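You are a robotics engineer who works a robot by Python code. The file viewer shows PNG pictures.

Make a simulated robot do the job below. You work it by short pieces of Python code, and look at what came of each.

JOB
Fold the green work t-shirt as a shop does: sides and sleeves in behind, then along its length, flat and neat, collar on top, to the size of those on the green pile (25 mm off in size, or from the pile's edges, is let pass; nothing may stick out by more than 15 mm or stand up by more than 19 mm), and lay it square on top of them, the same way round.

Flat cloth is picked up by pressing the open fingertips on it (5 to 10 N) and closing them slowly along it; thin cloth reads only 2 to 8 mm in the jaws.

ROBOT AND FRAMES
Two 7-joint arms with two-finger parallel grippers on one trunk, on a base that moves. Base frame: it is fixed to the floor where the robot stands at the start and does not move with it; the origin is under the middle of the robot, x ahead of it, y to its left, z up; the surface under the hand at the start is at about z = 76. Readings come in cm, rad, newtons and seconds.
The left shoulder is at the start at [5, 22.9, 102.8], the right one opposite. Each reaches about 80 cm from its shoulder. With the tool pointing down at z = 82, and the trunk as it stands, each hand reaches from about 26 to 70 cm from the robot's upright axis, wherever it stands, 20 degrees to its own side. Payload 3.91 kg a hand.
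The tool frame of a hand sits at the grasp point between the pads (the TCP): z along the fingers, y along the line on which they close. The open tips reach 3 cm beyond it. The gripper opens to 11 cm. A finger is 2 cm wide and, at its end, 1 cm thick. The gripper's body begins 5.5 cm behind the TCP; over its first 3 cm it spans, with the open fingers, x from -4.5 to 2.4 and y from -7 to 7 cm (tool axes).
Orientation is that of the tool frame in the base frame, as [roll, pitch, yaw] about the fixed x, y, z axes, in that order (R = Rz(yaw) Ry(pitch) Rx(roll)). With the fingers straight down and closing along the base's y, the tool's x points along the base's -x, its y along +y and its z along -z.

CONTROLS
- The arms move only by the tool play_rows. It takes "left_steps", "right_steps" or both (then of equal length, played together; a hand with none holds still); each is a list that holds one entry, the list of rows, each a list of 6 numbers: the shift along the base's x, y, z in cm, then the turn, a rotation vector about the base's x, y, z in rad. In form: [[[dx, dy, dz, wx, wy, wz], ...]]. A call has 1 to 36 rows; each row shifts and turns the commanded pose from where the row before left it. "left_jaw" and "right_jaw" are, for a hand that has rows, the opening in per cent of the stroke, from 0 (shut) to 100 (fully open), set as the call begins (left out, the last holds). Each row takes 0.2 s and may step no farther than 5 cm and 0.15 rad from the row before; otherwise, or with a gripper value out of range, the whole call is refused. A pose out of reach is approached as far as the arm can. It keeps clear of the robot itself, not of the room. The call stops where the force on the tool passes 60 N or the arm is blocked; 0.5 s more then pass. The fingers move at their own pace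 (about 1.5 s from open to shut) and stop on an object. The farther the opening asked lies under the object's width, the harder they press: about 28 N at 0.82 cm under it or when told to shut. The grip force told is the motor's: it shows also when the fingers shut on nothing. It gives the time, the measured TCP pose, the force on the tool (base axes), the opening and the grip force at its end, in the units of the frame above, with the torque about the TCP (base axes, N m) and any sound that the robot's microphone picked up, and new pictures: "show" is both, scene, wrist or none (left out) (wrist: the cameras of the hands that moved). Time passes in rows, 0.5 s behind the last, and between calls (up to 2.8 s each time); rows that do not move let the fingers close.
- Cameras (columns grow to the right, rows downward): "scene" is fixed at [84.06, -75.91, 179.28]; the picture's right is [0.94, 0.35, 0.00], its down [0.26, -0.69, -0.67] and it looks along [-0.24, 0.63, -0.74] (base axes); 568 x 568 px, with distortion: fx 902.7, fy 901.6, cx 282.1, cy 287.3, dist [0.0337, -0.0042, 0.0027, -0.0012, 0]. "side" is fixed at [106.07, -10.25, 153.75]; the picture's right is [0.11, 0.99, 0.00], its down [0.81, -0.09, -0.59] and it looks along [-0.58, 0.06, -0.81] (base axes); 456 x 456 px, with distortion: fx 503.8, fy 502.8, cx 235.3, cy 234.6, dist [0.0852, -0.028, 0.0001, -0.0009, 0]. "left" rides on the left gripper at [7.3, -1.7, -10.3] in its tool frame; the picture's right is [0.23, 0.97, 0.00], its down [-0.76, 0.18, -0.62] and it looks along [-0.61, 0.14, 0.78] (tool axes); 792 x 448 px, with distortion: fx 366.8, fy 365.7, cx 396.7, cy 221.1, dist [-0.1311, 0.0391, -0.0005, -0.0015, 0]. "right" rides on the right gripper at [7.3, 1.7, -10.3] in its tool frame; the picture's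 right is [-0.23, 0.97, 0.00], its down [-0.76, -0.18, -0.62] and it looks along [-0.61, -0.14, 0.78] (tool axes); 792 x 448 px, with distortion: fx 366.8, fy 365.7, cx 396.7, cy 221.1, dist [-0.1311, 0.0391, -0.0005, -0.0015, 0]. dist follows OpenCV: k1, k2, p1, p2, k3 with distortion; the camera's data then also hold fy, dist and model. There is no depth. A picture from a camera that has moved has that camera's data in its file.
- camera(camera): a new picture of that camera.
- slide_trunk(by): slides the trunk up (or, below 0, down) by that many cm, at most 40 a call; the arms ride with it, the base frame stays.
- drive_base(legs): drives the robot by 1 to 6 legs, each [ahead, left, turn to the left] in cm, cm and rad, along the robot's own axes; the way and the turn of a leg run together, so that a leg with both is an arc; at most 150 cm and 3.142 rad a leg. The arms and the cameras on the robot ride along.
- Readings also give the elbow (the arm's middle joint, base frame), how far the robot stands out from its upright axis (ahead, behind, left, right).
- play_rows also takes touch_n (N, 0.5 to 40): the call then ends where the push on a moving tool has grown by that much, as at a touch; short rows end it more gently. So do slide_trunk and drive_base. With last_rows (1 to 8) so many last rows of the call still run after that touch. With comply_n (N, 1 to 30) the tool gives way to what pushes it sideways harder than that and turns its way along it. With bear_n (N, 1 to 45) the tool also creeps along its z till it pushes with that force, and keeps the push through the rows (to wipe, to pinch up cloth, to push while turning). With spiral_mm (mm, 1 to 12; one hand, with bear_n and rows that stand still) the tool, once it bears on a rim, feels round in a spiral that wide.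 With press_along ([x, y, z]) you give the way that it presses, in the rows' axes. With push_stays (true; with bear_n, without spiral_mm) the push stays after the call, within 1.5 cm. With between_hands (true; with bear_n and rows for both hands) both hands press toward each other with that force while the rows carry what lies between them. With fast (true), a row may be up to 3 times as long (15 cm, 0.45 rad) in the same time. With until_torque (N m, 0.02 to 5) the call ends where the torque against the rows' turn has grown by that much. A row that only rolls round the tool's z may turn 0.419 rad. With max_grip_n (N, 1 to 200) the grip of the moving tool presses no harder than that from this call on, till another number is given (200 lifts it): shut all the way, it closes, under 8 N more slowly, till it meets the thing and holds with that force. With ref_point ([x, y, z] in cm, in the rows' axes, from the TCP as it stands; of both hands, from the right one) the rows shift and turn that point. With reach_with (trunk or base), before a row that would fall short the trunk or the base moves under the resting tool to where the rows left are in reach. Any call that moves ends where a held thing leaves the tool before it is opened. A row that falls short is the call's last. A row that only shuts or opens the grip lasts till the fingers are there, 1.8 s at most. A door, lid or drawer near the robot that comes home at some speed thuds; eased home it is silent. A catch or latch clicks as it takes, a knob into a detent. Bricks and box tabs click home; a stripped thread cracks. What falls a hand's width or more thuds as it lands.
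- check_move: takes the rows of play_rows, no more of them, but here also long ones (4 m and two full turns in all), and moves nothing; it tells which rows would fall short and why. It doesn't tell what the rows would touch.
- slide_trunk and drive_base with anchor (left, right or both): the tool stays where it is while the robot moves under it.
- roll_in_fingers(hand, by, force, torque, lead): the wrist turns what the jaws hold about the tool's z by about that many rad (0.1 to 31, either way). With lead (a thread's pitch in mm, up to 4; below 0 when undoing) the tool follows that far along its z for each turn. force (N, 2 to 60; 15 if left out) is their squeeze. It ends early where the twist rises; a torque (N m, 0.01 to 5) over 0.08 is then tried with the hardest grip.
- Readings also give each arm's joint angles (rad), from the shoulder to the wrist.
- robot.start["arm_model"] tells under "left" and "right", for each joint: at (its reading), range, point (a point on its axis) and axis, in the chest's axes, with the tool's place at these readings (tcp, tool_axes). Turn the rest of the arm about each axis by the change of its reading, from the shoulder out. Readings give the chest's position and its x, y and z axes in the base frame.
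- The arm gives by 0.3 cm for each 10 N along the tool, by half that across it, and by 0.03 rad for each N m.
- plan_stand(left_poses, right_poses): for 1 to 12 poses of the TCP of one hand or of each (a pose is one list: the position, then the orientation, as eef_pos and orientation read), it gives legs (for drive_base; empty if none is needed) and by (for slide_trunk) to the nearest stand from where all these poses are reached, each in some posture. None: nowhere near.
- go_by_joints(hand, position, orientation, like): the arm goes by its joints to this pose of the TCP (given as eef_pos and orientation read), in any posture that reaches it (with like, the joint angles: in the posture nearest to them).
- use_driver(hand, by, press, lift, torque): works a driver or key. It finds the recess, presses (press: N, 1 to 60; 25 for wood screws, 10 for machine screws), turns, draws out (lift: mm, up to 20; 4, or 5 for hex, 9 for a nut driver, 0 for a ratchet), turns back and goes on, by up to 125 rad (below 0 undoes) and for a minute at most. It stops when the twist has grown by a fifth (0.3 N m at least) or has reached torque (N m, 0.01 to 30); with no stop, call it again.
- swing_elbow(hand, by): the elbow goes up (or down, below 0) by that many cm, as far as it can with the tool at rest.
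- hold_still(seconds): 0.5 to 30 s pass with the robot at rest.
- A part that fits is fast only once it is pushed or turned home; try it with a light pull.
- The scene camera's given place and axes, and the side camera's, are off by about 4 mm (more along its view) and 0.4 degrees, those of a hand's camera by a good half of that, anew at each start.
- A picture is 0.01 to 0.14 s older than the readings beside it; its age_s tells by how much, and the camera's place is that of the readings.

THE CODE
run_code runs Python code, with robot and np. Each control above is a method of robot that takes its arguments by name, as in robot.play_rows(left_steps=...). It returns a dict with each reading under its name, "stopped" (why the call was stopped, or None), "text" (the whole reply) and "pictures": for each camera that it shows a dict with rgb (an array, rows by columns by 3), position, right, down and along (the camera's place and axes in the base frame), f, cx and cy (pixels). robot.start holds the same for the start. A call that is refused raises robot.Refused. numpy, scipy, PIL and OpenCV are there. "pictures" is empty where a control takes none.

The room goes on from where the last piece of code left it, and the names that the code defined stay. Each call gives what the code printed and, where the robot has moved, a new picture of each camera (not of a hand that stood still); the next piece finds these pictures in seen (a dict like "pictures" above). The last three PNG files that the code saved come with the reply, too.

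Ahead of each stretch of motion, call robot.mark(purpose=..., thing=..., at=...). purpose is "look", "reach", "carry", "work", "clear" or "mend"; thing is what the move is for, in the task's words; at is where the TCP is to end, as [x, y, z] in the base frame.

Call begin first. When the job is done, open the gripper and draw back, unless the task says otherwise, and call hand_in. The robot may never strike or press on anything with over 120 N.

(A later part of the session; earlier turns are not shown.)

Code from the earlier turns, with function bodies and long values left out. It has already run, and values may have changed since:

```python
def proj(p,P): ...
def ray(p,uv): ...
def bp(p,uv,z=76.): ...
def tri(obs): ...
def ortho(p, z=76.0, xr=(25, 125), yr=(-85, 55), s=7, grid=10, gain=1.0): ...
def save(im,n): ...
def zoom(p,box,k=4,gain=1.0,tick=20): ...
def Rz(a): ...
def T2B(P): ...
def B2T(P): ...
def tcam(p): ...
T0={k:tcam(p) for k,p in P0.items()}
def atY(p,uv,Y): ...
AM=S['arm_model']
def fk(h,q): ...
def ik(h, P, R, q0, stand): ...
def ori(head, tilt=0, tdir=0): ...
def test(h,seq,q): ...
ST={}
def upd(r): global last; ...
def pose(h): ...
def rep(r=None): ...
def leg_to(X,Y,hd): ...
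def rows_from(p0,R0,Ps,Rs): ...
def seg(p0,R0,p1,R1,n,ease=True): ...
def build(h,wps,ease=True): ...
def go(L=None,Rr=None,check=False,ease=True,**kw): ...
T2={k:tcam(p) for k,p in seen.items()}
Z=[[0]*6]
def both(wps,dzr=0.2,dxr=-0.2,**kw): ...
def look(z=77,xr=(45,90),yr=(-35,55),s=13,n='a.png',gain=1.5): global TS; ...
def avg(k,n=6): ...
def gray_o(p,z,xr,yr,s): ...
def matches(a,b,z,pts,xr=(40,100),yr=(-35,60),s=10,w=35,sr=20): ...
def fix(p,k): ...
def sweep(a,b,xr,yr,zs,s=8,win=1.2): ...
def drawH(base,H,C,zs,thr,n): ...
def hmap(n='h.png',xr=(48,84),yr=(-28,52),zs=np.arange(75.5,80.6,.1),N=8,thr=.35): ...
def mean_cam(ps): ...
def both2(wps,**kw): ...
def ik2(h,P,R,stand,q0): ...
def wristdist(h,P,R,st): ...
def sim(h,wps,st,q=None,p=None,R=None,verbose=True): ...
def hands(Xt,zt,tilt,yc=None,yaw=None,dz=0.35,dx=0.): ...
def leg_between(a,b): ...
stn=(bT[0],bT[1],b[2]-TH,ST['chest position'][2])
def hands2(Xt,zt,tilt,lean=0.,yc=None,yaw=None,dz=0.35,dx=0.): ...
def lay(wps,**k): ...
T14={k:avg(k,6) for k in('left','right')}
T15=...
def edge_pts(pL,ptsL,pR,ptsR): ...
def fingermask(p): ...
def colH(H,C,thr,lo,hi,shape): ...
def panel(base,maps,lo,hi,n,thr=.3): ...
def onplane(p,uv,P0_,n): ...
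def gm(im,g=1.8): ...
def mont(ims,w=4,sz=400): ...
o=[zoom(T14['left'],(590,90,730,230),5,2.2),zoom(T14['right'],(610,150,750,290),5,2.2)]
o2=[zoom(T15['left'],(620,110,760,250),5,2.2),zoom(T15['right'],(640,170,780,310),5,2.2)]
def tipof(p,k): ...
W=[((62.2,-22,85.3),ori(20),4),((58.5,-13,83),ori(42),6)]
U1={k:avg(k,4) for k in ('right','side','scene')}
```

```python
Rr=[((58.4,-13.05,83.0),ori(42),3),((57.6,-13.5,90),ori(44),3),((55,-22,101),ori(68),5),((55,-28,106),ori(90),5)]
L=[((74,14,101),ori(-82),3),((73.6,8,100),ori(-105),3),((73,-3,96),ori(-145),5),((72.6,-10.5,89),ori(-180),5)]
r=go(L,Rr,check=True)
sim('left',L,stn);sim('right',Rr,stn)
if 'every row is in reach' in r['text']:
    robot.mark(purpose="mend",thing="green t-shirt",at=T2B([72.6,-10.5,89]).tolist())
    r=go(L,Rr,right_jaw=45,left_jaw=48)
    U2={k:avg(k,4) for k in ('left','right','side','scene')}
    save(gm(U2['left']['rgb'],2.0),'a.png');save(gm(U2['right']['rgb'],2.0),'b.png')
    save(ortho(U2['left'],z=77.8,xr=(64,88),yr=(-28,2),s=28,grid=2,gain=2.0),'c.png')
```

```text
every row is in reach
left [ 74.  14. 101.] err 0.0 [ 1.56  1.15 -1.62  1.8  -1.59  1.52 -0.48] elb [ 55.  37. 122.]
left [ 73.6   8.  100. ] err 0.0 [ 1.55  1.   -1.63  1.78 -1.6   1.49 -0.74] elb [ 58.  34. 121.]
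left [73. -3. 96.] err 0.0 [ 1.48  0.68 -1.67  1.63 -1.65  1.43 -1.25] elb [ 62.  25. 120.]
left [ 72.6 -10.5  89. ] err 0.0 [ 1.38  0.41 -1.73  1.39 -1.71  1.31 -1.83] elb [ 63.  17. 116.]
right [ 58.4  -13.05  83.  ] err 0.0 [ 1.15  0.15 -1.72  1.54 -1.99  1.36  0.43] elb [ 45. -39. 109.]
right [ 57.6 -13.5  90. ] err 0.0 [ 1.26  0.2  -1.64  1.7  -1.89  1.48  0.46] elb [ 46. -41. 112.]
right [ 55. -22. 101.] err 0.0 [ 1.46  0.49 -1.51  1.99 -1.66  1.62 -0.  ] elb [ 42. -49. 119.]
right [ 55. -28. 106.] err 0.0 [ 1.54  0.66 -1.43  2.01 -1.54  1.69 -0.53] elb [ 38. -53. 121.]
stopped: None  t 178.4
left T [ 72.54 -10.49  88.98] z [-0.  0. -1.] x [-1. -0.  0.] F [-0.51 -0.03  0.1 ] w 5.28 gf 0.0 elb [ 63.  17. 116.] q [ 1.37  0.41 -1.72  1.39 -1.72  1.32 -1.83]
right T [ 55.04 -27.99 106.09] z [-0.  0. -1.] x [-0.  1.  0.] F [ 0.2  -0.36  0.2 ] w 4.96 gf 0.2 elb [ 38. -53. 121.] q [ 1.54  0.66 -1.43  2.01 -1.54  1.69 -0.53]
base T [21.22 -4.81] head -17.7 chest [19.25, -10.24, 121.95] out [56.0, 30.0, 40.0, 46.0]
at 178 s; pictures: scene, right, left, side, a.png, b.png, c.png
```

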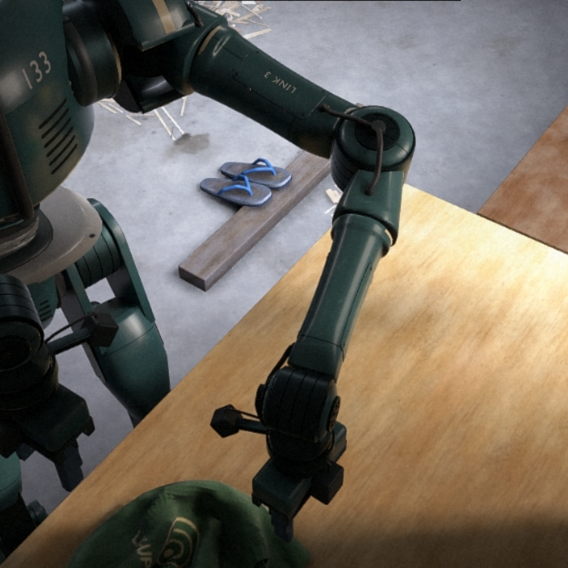

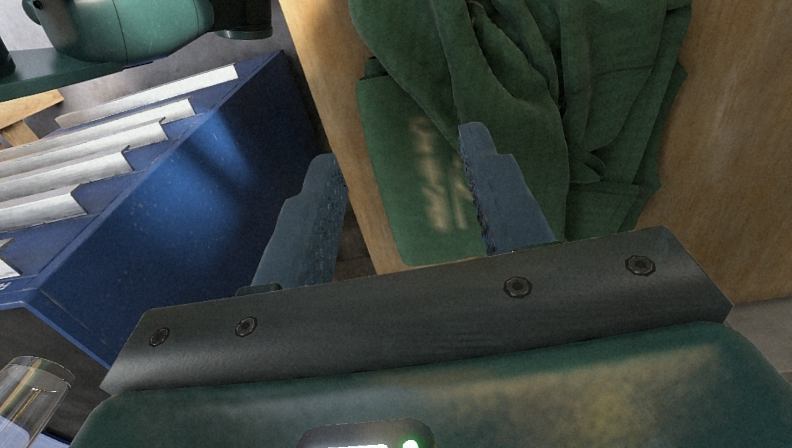

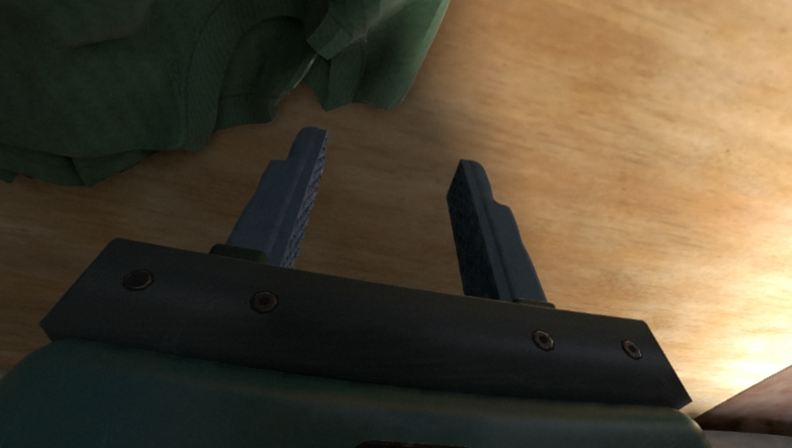

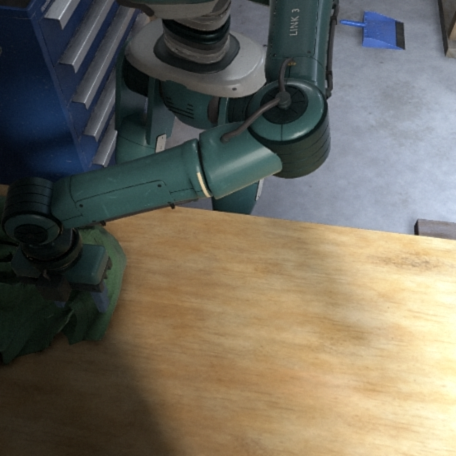

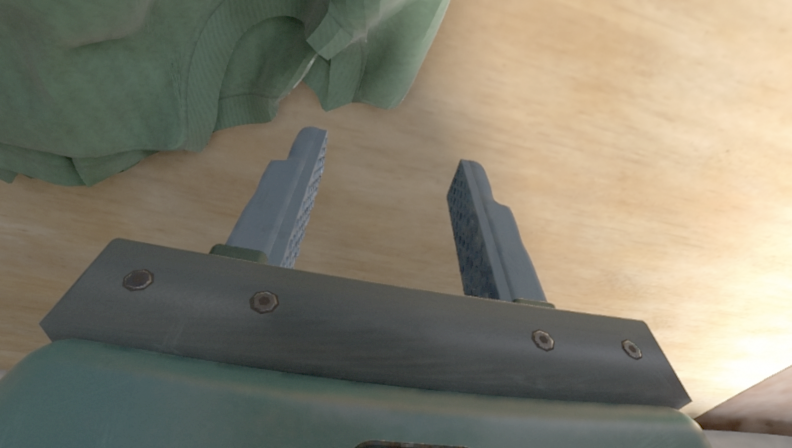

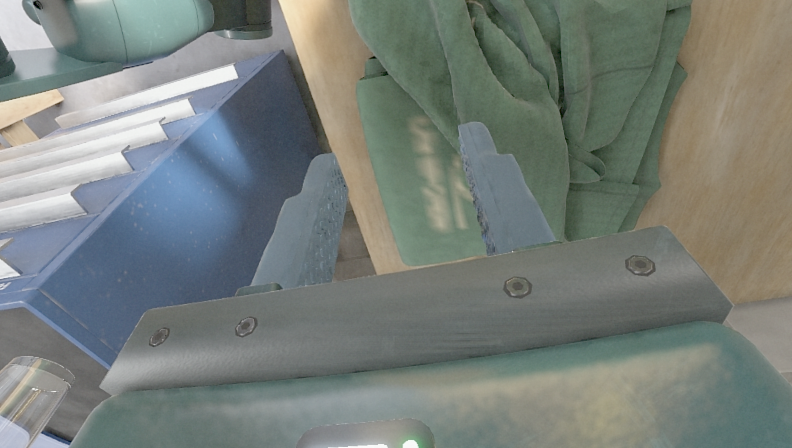

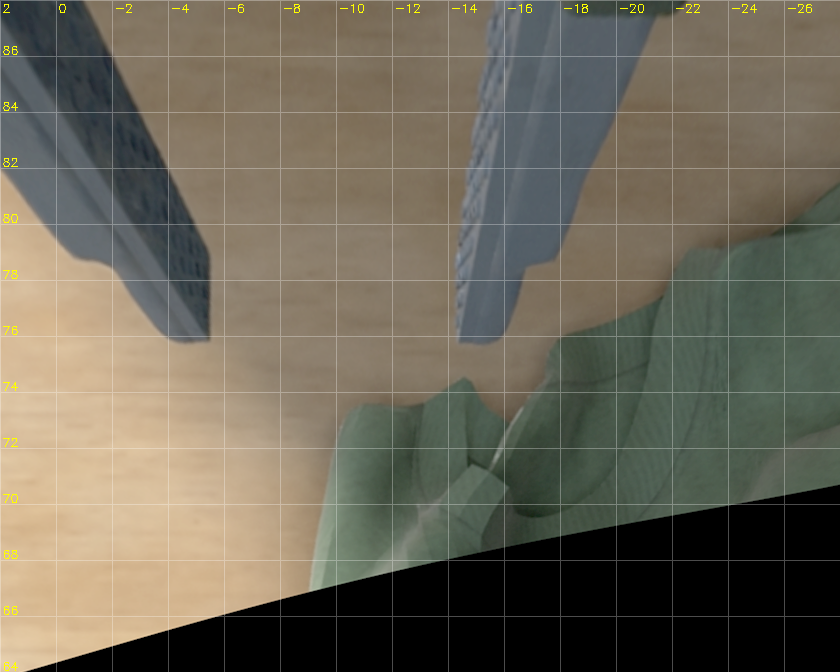

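```python
save(zoom(U2['side'],(0,270,130,380),7,2.4),'a.png');save(zoom(U2['left'],(220,0,470,140),5,2.2),'b.png')
save(ortho(U2['right'],z=80,xr=(42,90),yr=(-62,-18),s=16,grid=5,gain=2.0),'c.png')
```

```text
at 178 s; pictures: a.png, b.png, c.png
```

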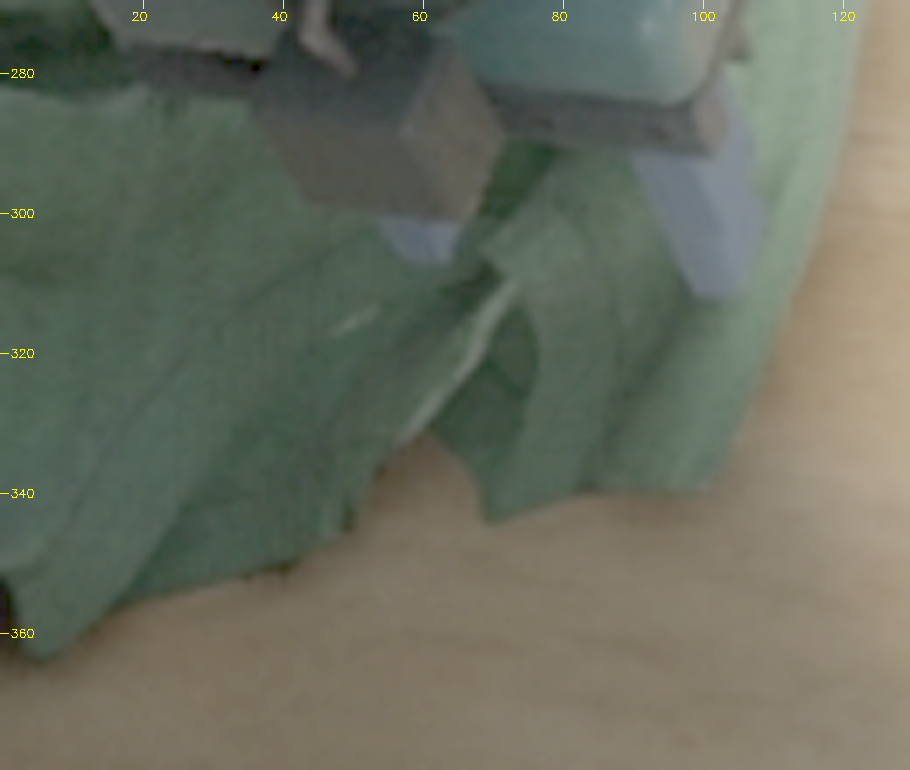

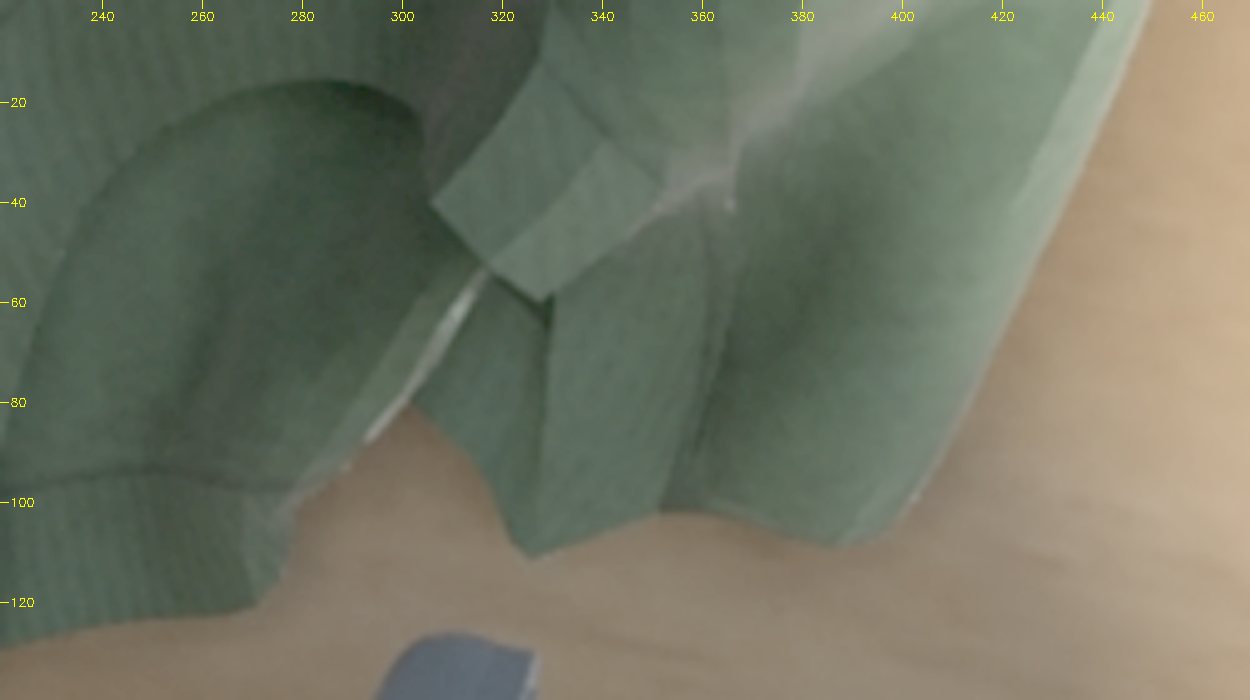

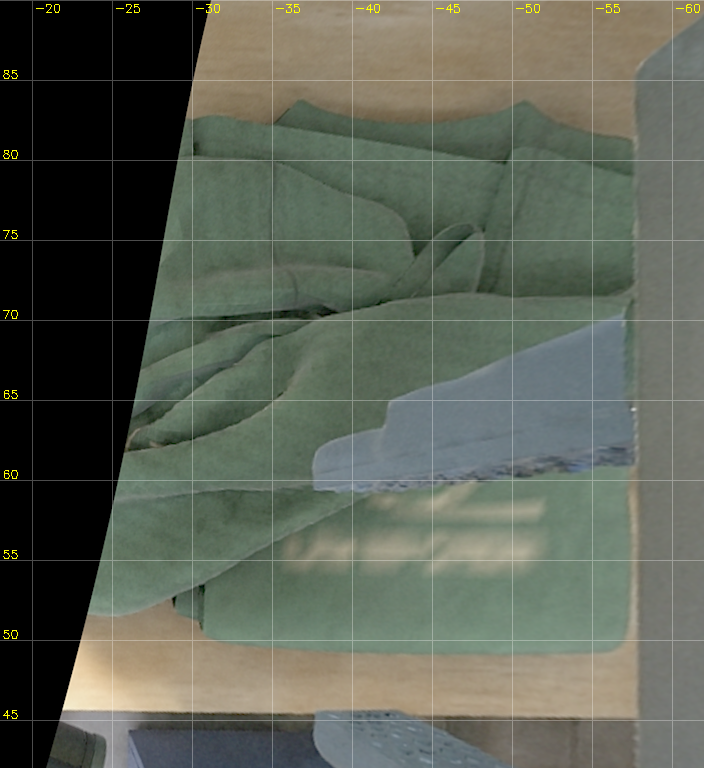

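```python
for n_,u,v in (('peak',(326,111),(70,344)),('rib',(352,102),(84,339)),('corner',(394,107),(100,339)),('bump',(306,40),(68,305))):
    print(n_,tri([(U2['left'],u),(U2['side'],v)]))
print(bp(U2['left'],[(326,111),(352,102),(394,107),(403,98),(450,0)],77.5))
# flat reference: distances on the flat shirt at the start
save(ortho(T2['left'],z=76.4,xr=(58,92),yr=(28,52),s=28,grid=2,gain=1.6),'a.png')
save(ortho(T0['scene'],z=76.4,xr=(42,92),yr=(15,55),s=18,grid=5,gain=1.4),'b.png')
```

```text
peak (array([ 75.27, -14.74,  76.  ]), [array([ 0.1, -0. ]), array([-0.1,  0. ])])
rib (array([ 74.2 , -12.98,  76.  ]), [array([ 3. , -0.7]), array([-1.3,  0.2])])
corner (array([ 73.9 , -10.3 ,  76.13]), [array([ 2.1, -0.6]), array([-0.9,  0.3])])
bump (array([ 70.16, -15.88,  79.56]), [array([-0.6,  0.1]), array([0.2, 0. ])])
[[ 74.63 -14.59  77.5 ]
 [ 73.71 -13.1   77.5 ]
 [ 73.46 -10.54  77.5 ]
 [ 72.77 -10.13  77.5 ]
 [ 66.91  -8.98  77.5 ]]
at 178 s; pictures: a.png, b.png
```

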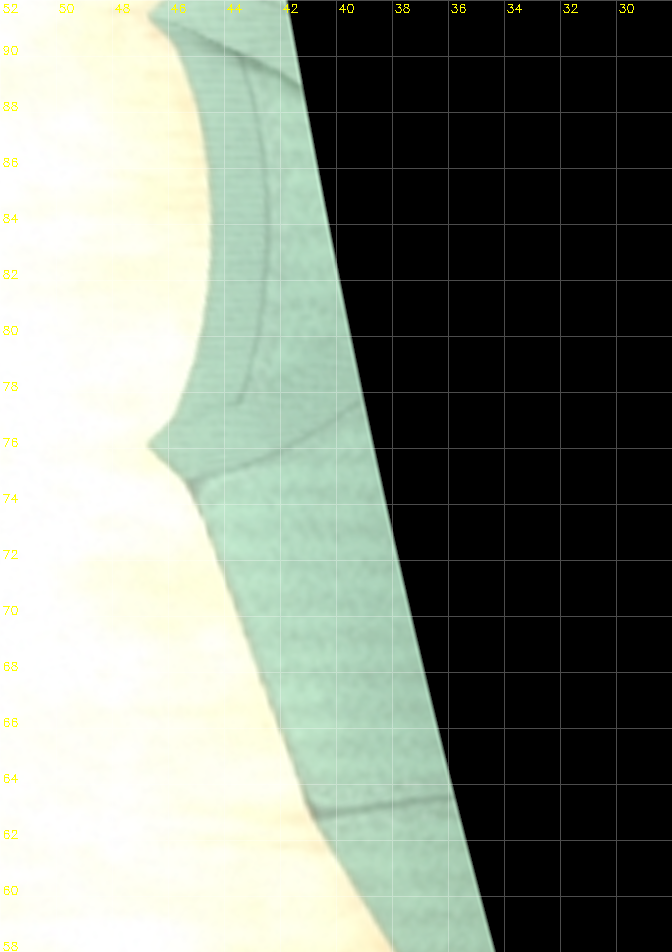

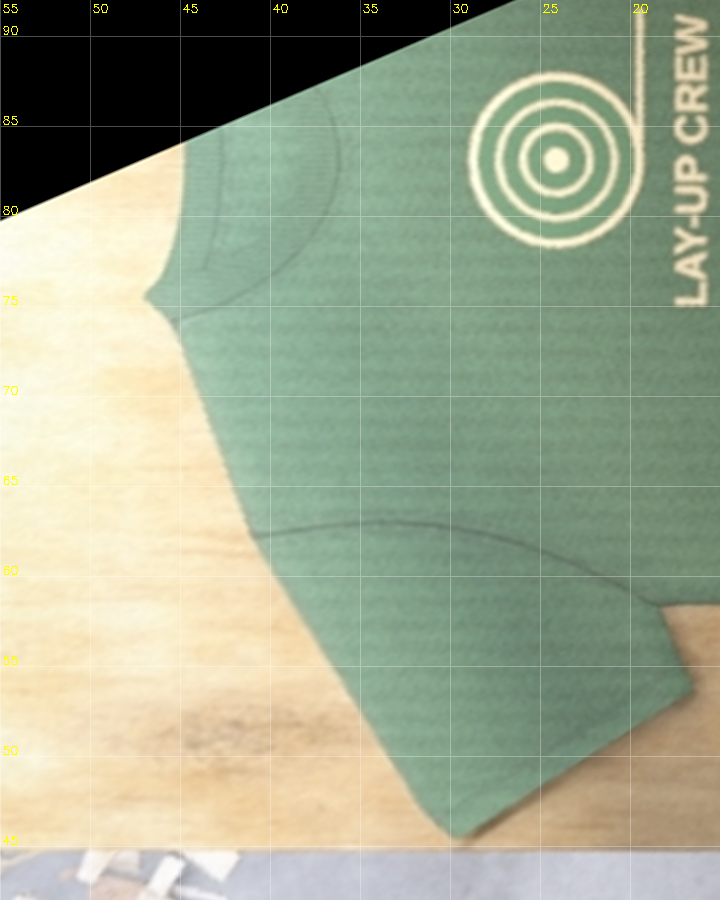

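```python
robot.mark(purpose="mend",thing="green t-shirt",at=T2B([72.0,-11.5,79.4]).tolist())
r=go(L=[((72.05,-11.45,82.5),ori(-186),4)],left_jaw=42)
r=go(L=[((72.05,-11.45,78.2),ori(-186),6)],touch_n=3,ease=False)
r=robot.play_rows(left_steps=[Z*4],bear_n=7);rep(r)
pl=avg('left',3);save(gm(pl['rgb'],2),'a.png')
```

```text
stopped: None  t 179.5
left T [ 72.07 -11.52  82.51] z [ 0. -0. -1.] x [-0.99  0.11 -0.  ] F [-0.49  0.29  0.2 ] w 4.68 gf 0.1 elb [ 62.  15. 112.] q [ 1.26  0.34 -1.76  1.26 -1.77  1.21 -1.96]
right T [ 55.05 -27.98 106.05] z [-0.  0. -1.] x [0. 1. 0.] F [ 0.22 -0.46  0.1 ] w 4.96 gf 0.0 elb [ 38. -53. 121.] q [ 1.54  0.66 -1.43  2.01 -1.54  1.69 -0.52]
base T [21.22 -4.81] head -17.7 chest [19.25, -10.27, 121.95] out [55.0, 30.0, 38.0, 46.0]
stopped: stopped in row 6 (left hand): the force on the tool changed by as much as was asked; the commanded pose now lies on the row's line, as far along as the tool got  t 182.2
left T [ 72.07 -11.45  79.03] z [ 0. -0. -1.] x [-1.   0.1 -0. ] F [-0.15  0.58  1.6 ] w 4.68 gf 0.0 elb [ 62.  14. 111.] q [ 1.2   0.3  -1.77  1.17 -1.79  1.15 -1.99]
right T [ 55.03 -27.96 106.05] z [-0.  0. -1.] x [0. 1. 0.] F [0.1  0.03 0.6 ] w 4.96 gf 0.0 elb [ 38. -53. 121.] q [ 1.54  0.66 -1.43  2.01 -1.54  1.69 -0.52]
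base T [21.22 -4.81] head -17.7 chest [19.23, -10.24, 121.94] out [55.0, 30.0, 37.0, 46.0]
stopped: None  t 183.6
left T [ 72.05 -11.45  78.95] z [ 0.   -0.01 -1.  ] x [-1.   0.1 -0. ] F [-0.06  1.43  6.3 ] w 4.64 gf 0.1 elb [ 62.  14. 110.] q [ 1.2   0.3  -1.77  1.16 -1.79  1.15 -1.99]
right T [ 55.   -27.96 106.06] z [-0.  0. -1.] x [0. 1. 0.] F [ 0.03 -0.1   0.5 ] w 4.96 gf 0.1 elb [ 38. -53. 121.] q [ 1.54  0.66 -1.43  2.01 -1.54  1.69 -0.52]
base T [21.21 -4.8 ] head -17.7 chest [19.2, -10.23, 121.95] out [55.0, 30.0, 37.0, 46.0]
at 185 s; pictures: scene, left, side, a.png
```

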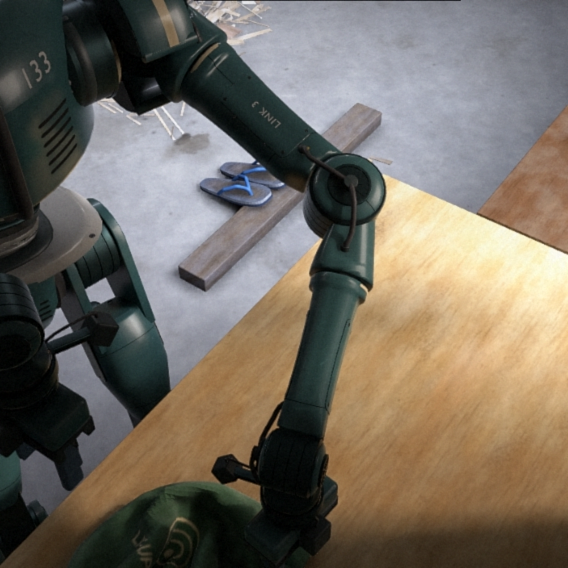

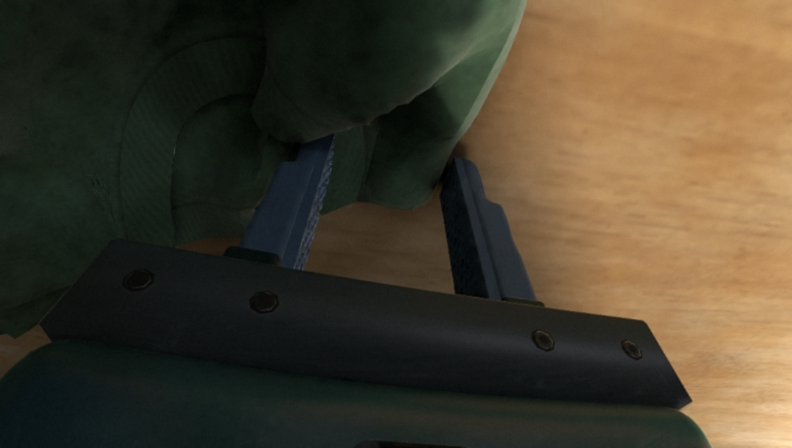

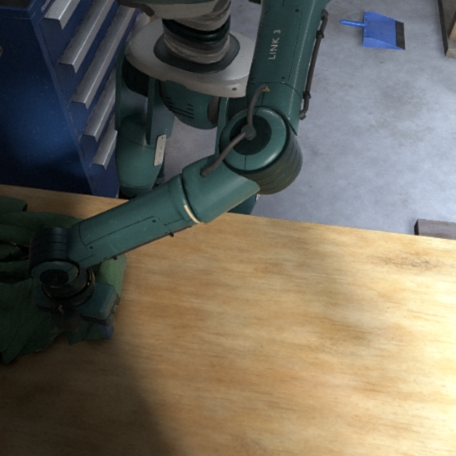

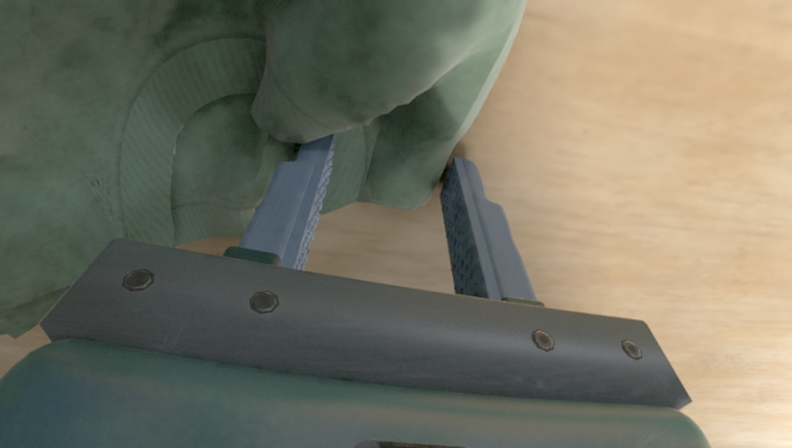

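```python
ims=[]
for j in (30,19):
    r=robot.play_rows(left_steps=[Z*3],bear_n=7,left_jaw=j);upd(r)
    print(j,pose('left')[0],ST['left_grip_width'],ST['left_gripper_force'],B2T(ST['left_force']))
    ims.append(zoom(avg('left',2),(250,40,540,260),2.5,2.2))
save(np.hstack(ims),'a.png')
```

```text
30 [ 72.08 -11.58  78.91] 3.24 0.5 [-1.02 -0.06  7.6 ]
19 [ 72.08 -11.57  78.9 ] 2.06 1.1 [-1.55  0.01  8.2 ]
at 190 s; pictures: scene, left, side, a.png
```

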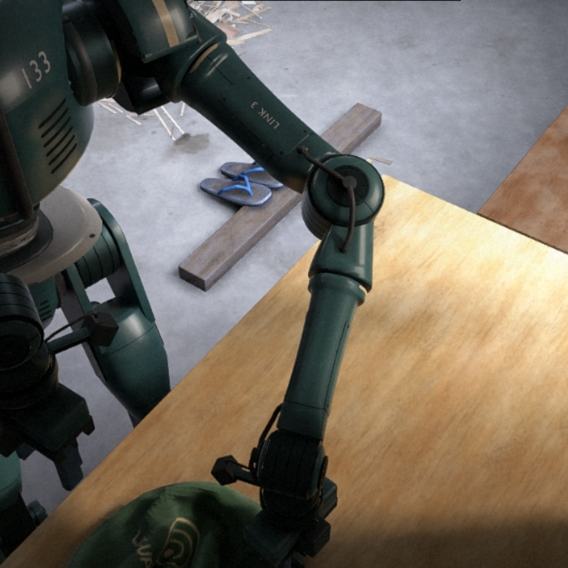

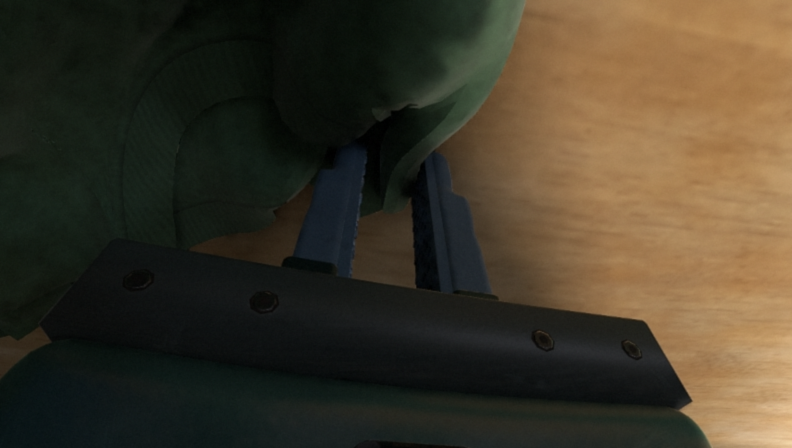

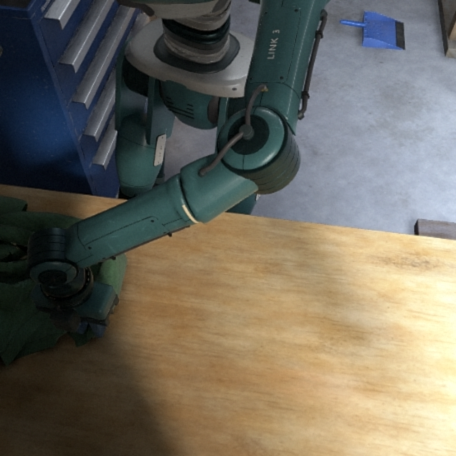

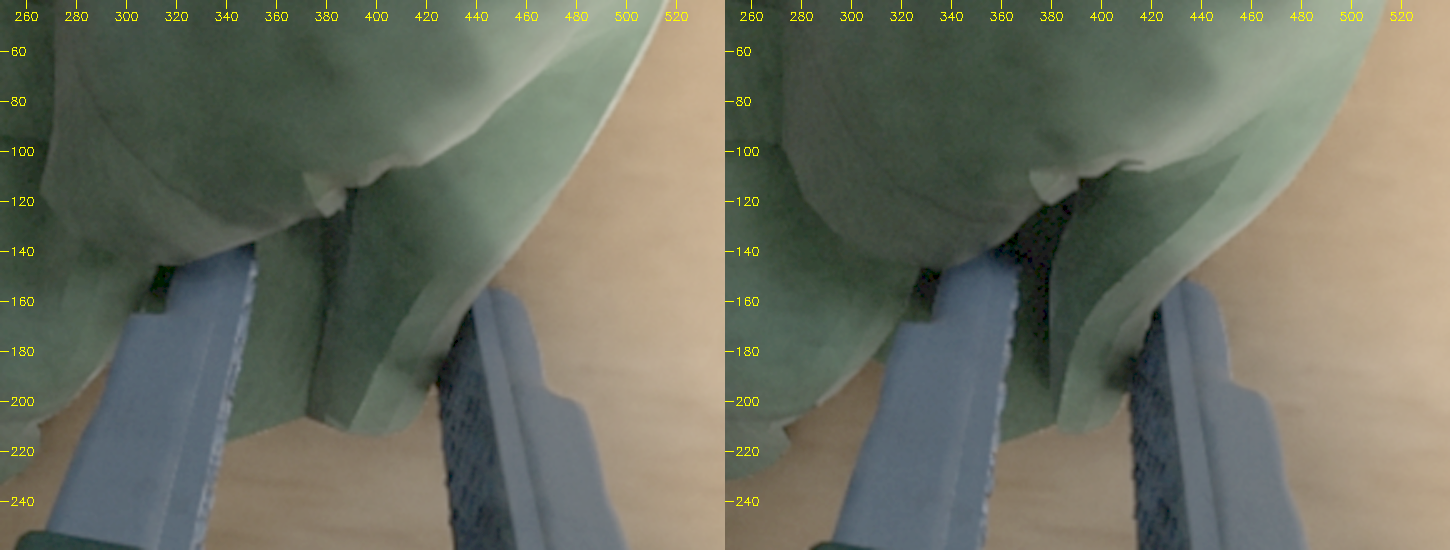

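```python
r=robot.play_rows(left_steps=[Z*4],bear_n=6,left_jaw=0);upd(r)
print(pose('left')[0],ST['left_grip_width'],ST['left_gripper_force'],B2T(ST['left_force']))
save(zoom(avg('left',3),(250,40,540,260),3,2.2),'a.png')
```

```text
[ 72.14 -11.49  78.95] 0.58 18.2 [0.34 0.29 6.  ]
at 191 s; pictures: scene, left, side, a.png
```

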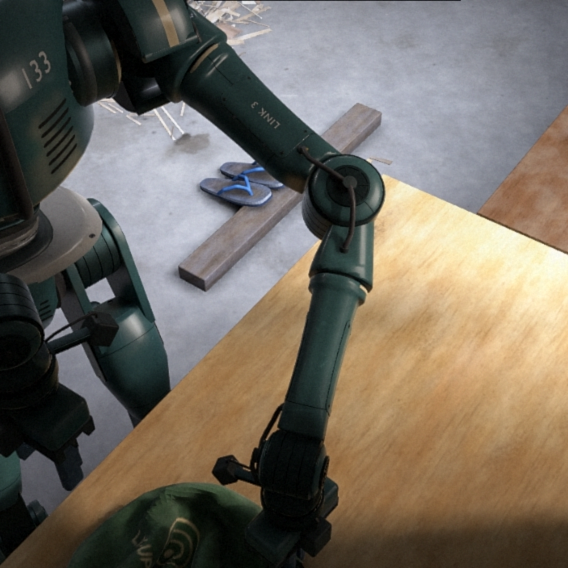

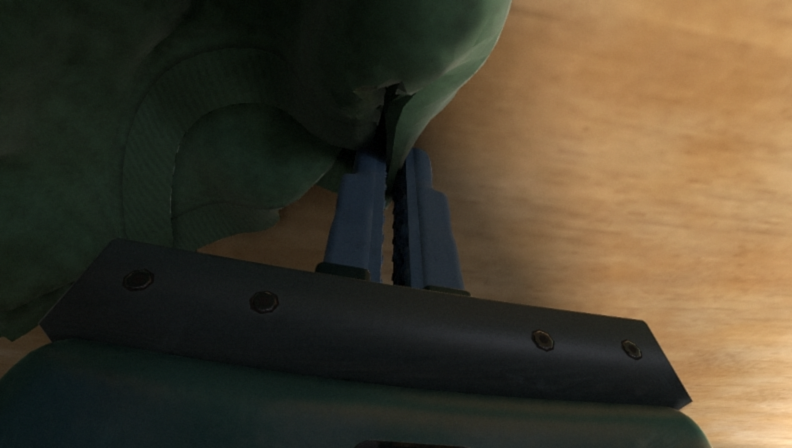

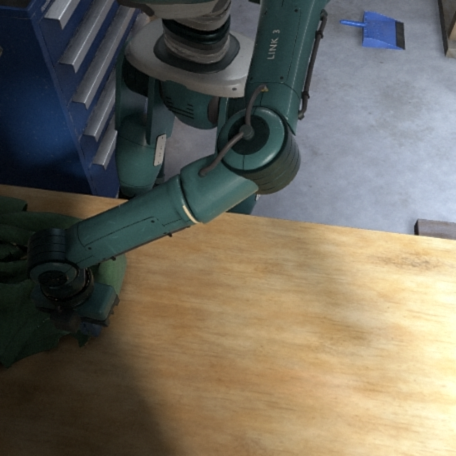

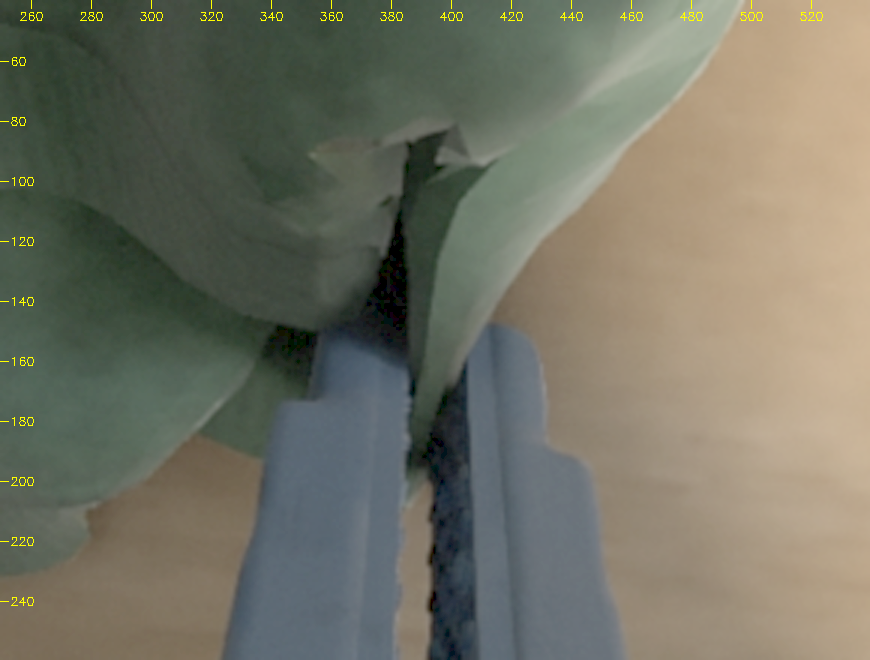

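```python
L=[((72,-10.5,84),ori(-182),3),((69.5,-3,94),ori(-158),5),((66,7,102),ori(-128),6),((65,12,104),ori(-112),4)]
Rr=[((55,-29.5,106),ori(88),3),((54,-35,106),ori(82),5),((52.5,-42,106),ori(75),6),((52,-45,106),ori(72.3),4)]
r=go(L,Rr,check=True);sim('left',L,stn);sim('right',Rr,stn)
if 'every row is in reach' in r['text']:
    robot.mark(purpose="mend",thing="green t-shirt",at=T2B([65,12,104]).tolist())
    r=go(L,Rr)
    U3={k:avg(k,4) for k in ('left','right','side','scene')}
    save(gm(U3['side']['rgb'],1.8),'a.png');save(gm(U3['right']['rgb'],2.0),'b.png');save(gm(U3['scene']['rgb'],1.8),'c.png')
```

```text
every row is in reach
left [ 72.  -10.5  84. ] err 0.0 [ 1.28  0.38 -1.75  1.32 -1.77  1.24 -1.87] elb [ 63.  16. 113.]
left [69.5 -3.  94. ] err 0.0 [ 1.44  0.7  -1.68  1.76 -1.71  1.4  -1.37] elb [ 62.  26. 118.]
left [ 66.   7. 102.] err 0.0 [ 1.57  1.07 -1.6   2.09 -1.59  1.55 -0.91] elb [ 57.  36. 122.]
left [ 65.  12. 104.] err 0.0 [ 1.61  1.25 -1.57  2.16 -1.54  1.59 -0.74] elb [ 53.  39. 122.]
right [ 55.  -29.5 106. ] err 0.0 [ 1.54  0.7  -1.43  2.01 -1.54  1.69 -0.54] elb [ 37. -53. 121.]
right [ 54. -35. 106.] err 0.0 [ 1.53  0.87 -1.42  2.02 -1.54  1.69 -0.58] elb [ 33. -56. 121.]
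right [ 52.5 -42.  106. ] err 0.0 [ 1.52  1.06 -1.41  2.   -1.54  1.69 -0.67] elb [ 27. -58. 121.]
right [ 52. -45. 106.] err 0.0 [ 1.52  1.12 -1.41  1.97 -1.55  1.69 -0.72] elb [ 25. -59. 121.]
stopped: None  t 195.4
left T [ 64.88  12.06 103.7 ] z [-0.  0. -1.] x [-0.38 -0.93 -0.  ] F [-0.24 -0.27 -0.7 ] w 0.52 gf 17.1 elb [ 52.  39. 122.] q [ 1.57  1.26 -1.54  2.16 -1.56  1.6  -0.75]
right T [ 52.   -44.98 106.01] z [ 0. -0. -1.] x [ 0.3   0.95 -0.  ] F [ 0.22 -0.05  0.3 ] w 4.96 gf 0.1 elb [ 26. -59. 121.] q [ 1.49  1.12 -1.38  1.98 -1.55  1.7  -0.72]
base T [21.22 -4.81] head -17.7 chest [19.26, -10.27, 121.92] out [47.0, 30.0, 58.0, 56.0]
at 196 s; pictures: scene, right, left, side, a.png, b.png, c.png
```

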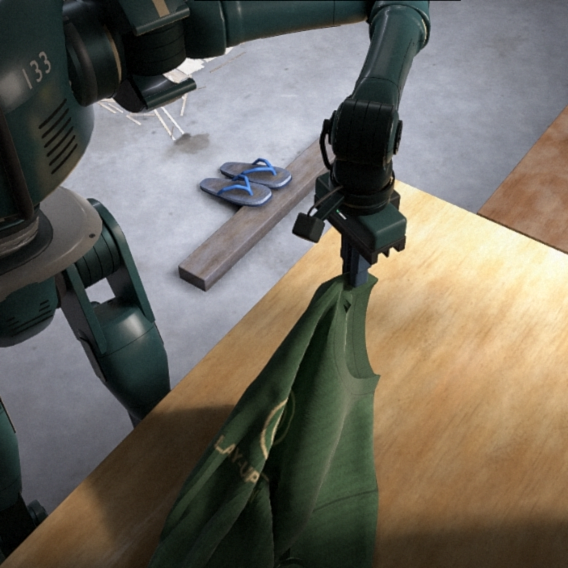

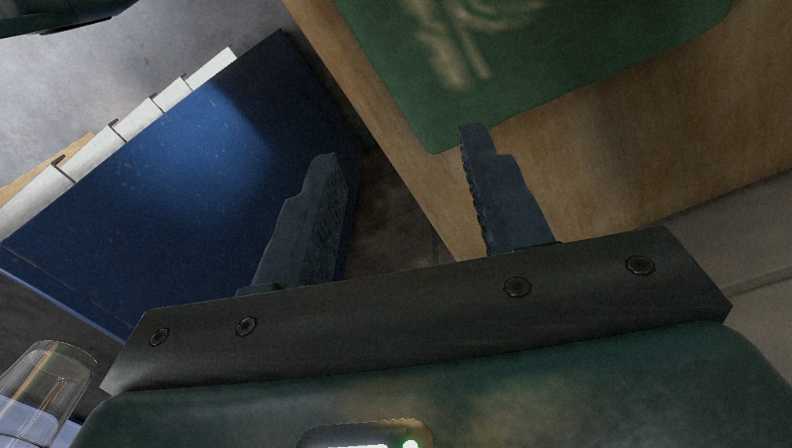

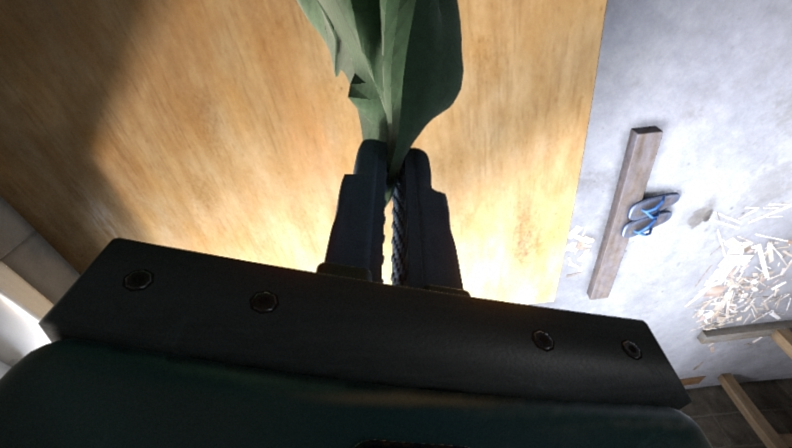

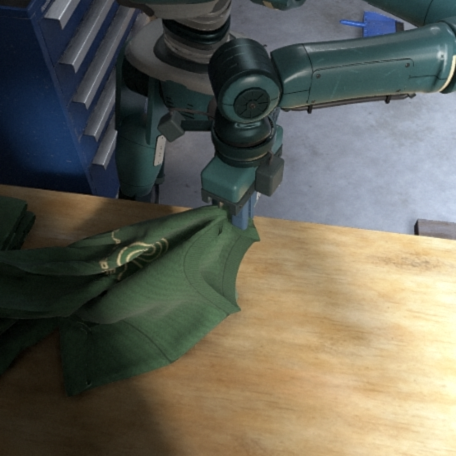

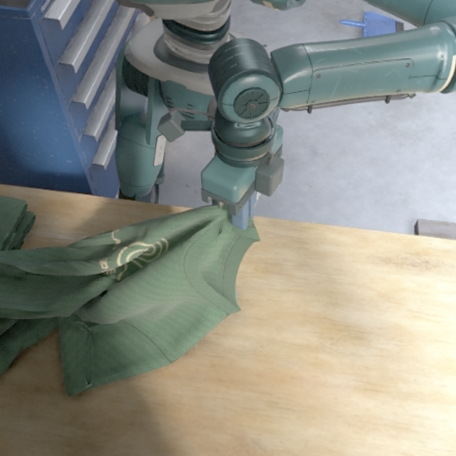

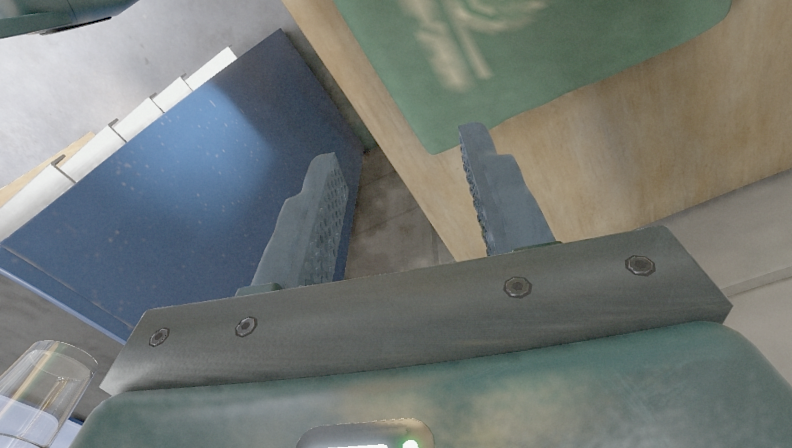

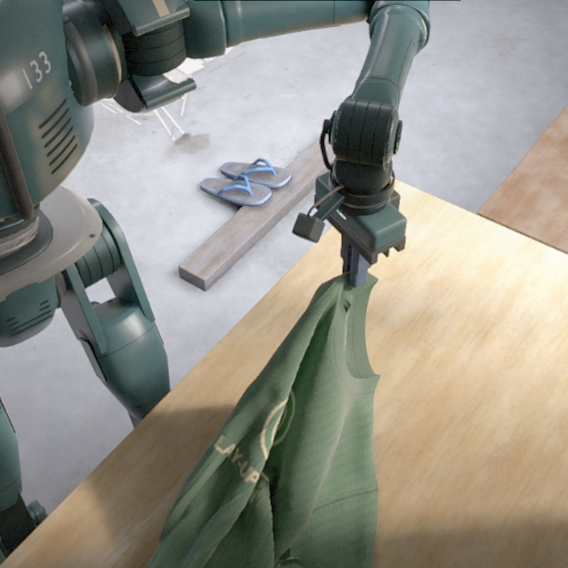

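```python
robot.mark(purpose="mend",thing="green t-shirt",at=T2B([58.5,38.9,103.7]).tolist())
r=robot.drive_base(legs=[leg_to(22,9.6,0)]);rep(r)
U4={k:avg(k,4) for k in ('left','right','side','scene')}
save(gm(U4['side']['rgb'],1.8),'a.png');save(gm(U4['right']['rgb'],2.0),'b.png');save(gm(U4['scene']['rgb'],1.8),'c.png')
```

```text
stopped: None  t 198.2
left T [ 58.4   39.05 103.66] z [-0.  0. -1.] x [-0.08 -1.   -0.  ] F [-0.39  0.31 -0.4 ] w 0.52 gf 16.8 elb [ 38.  61. 122.] q [ 1.57  1.25 -1.54  2.16 -1.56  1.6  -0.74]
right T [ 63.3  -19.19 106.08] z [ 0. -0. -1.] x [-0.  1. -0.] F [0.34 0.29 0.1 ] w 4.96 gf 0.1 elb [ 42. -41. 121.] q [ 1.5   1.12 -1.38  1.98 -1.55  1.7  -0.71]
base T [21.75  9.56] head 0.0 chest [23.59, 3.74, 121.96] out [47.0, 30.0, 58.0, 56.0]
at 199 s; pictures: scene, right, left, side, a.png, b.png, c.png
```

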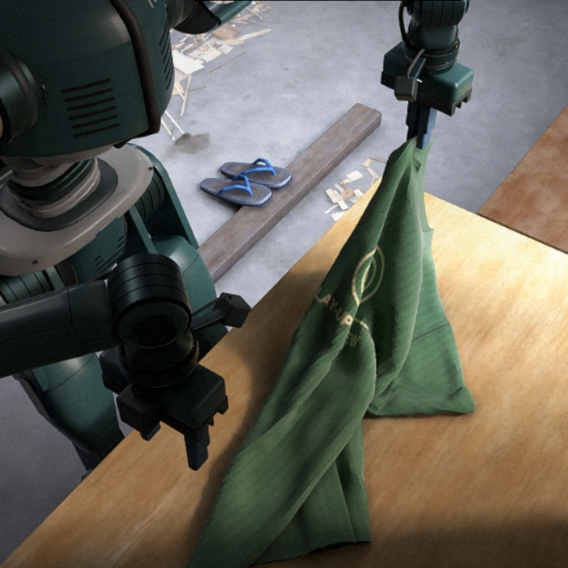

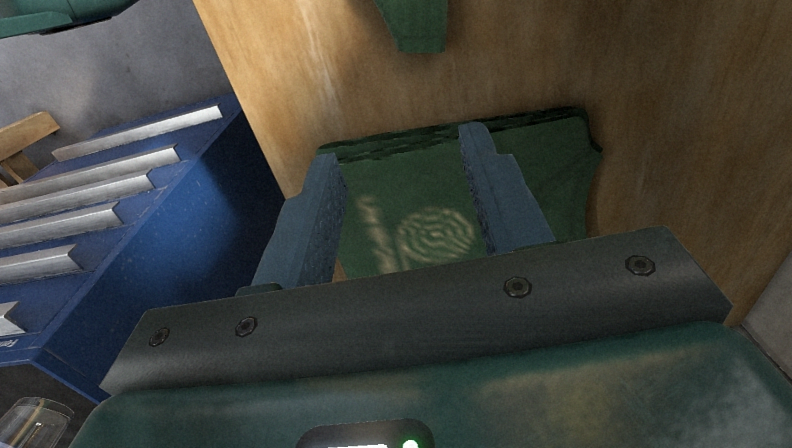

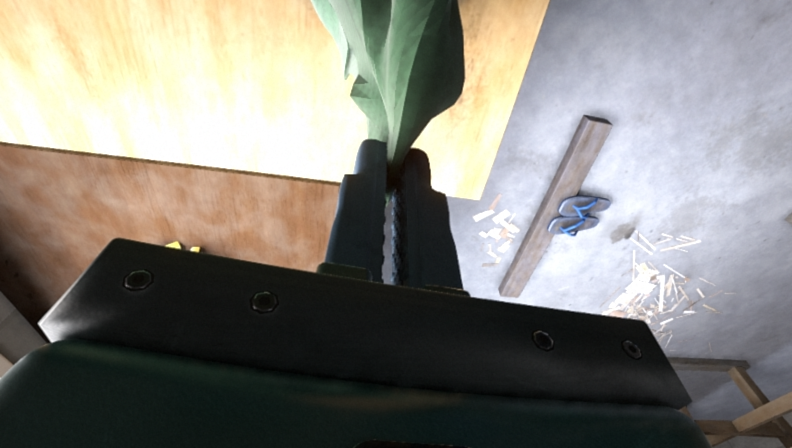

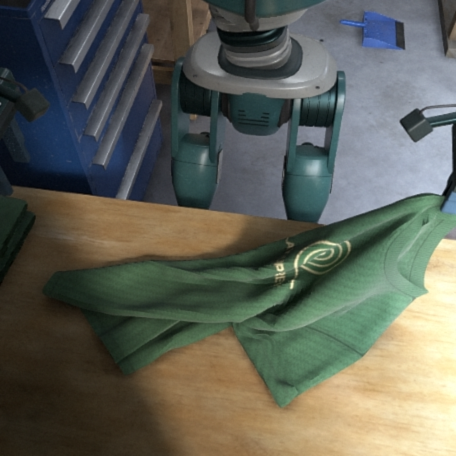

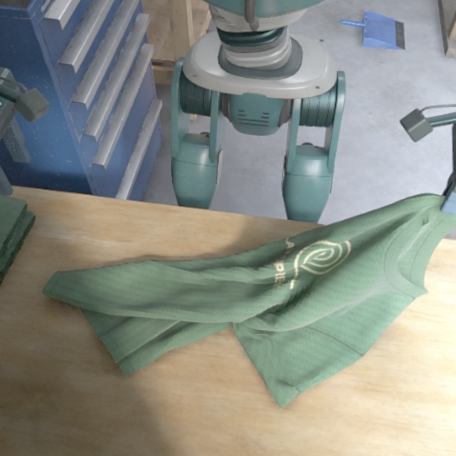

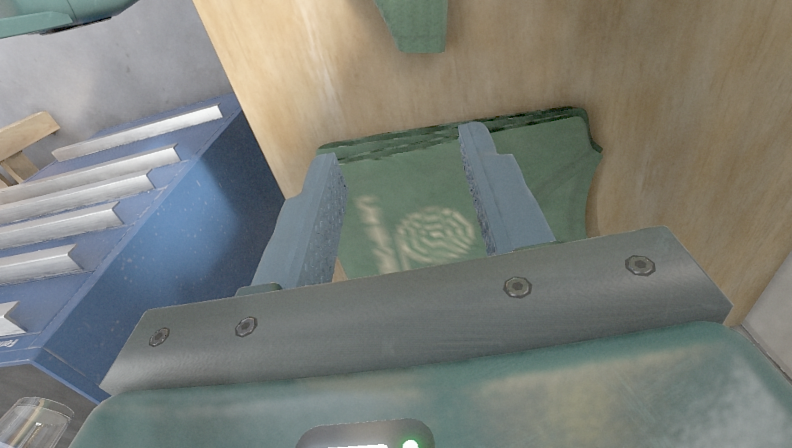

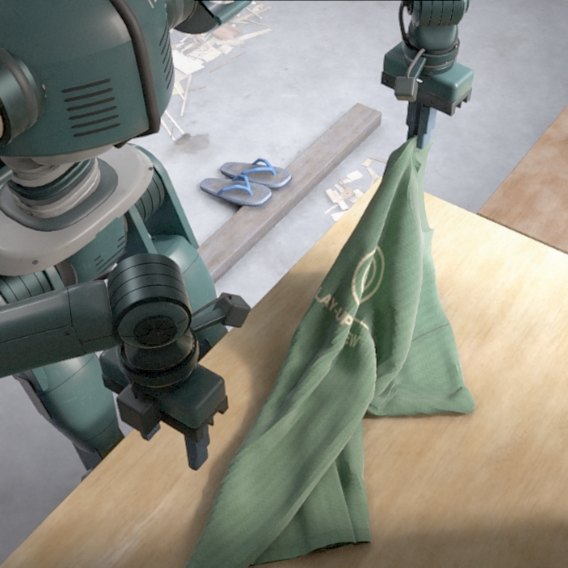

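```python
U4={k:avg(k,12) for k in ('right','side','scene')}
def enh(im,lo=1,hi=99,g=1.3):
    a=im.astype(np.float32);y=a.mean(2);m=(a[...,1]>a[...,0]*1.05)
    l,h=np.percentile(y[m],[lo,hi]);return (255*np.clip((y-l)/(h-l),0,1)**(1/g)).astype(np.uint8)
def zenh(p,box,k,**kw):
    q=dict(p);x0,y0,x1,y1=box
    a=p['rgb'].astype(np.float32);y=a.mean(2);c=a[y0:y1,x0:x1];m=c[...,1]>c[...,0]*1.05
    l,h=np.percentile(c.mean(2)[m],[.5,99.5]);g=(255*np.clip((y-l)/(h-l),0,1)**(1/1.3)).astype(np.uint8)
    q['rgb']=np.dstack([g]*3);return zoom(q,box,k,1.0)
save(zenh(U4['side'],(30,225,290,395),5.5),'a.png')
save(zenh(U4['scene'],(175,290,420,568),4.2),'b.png')
save(zenh(U4['right'],(350,0,480,70),8),'c.png')
```

```text
at 199 s; pictures: a.png, b.png, c.png
```

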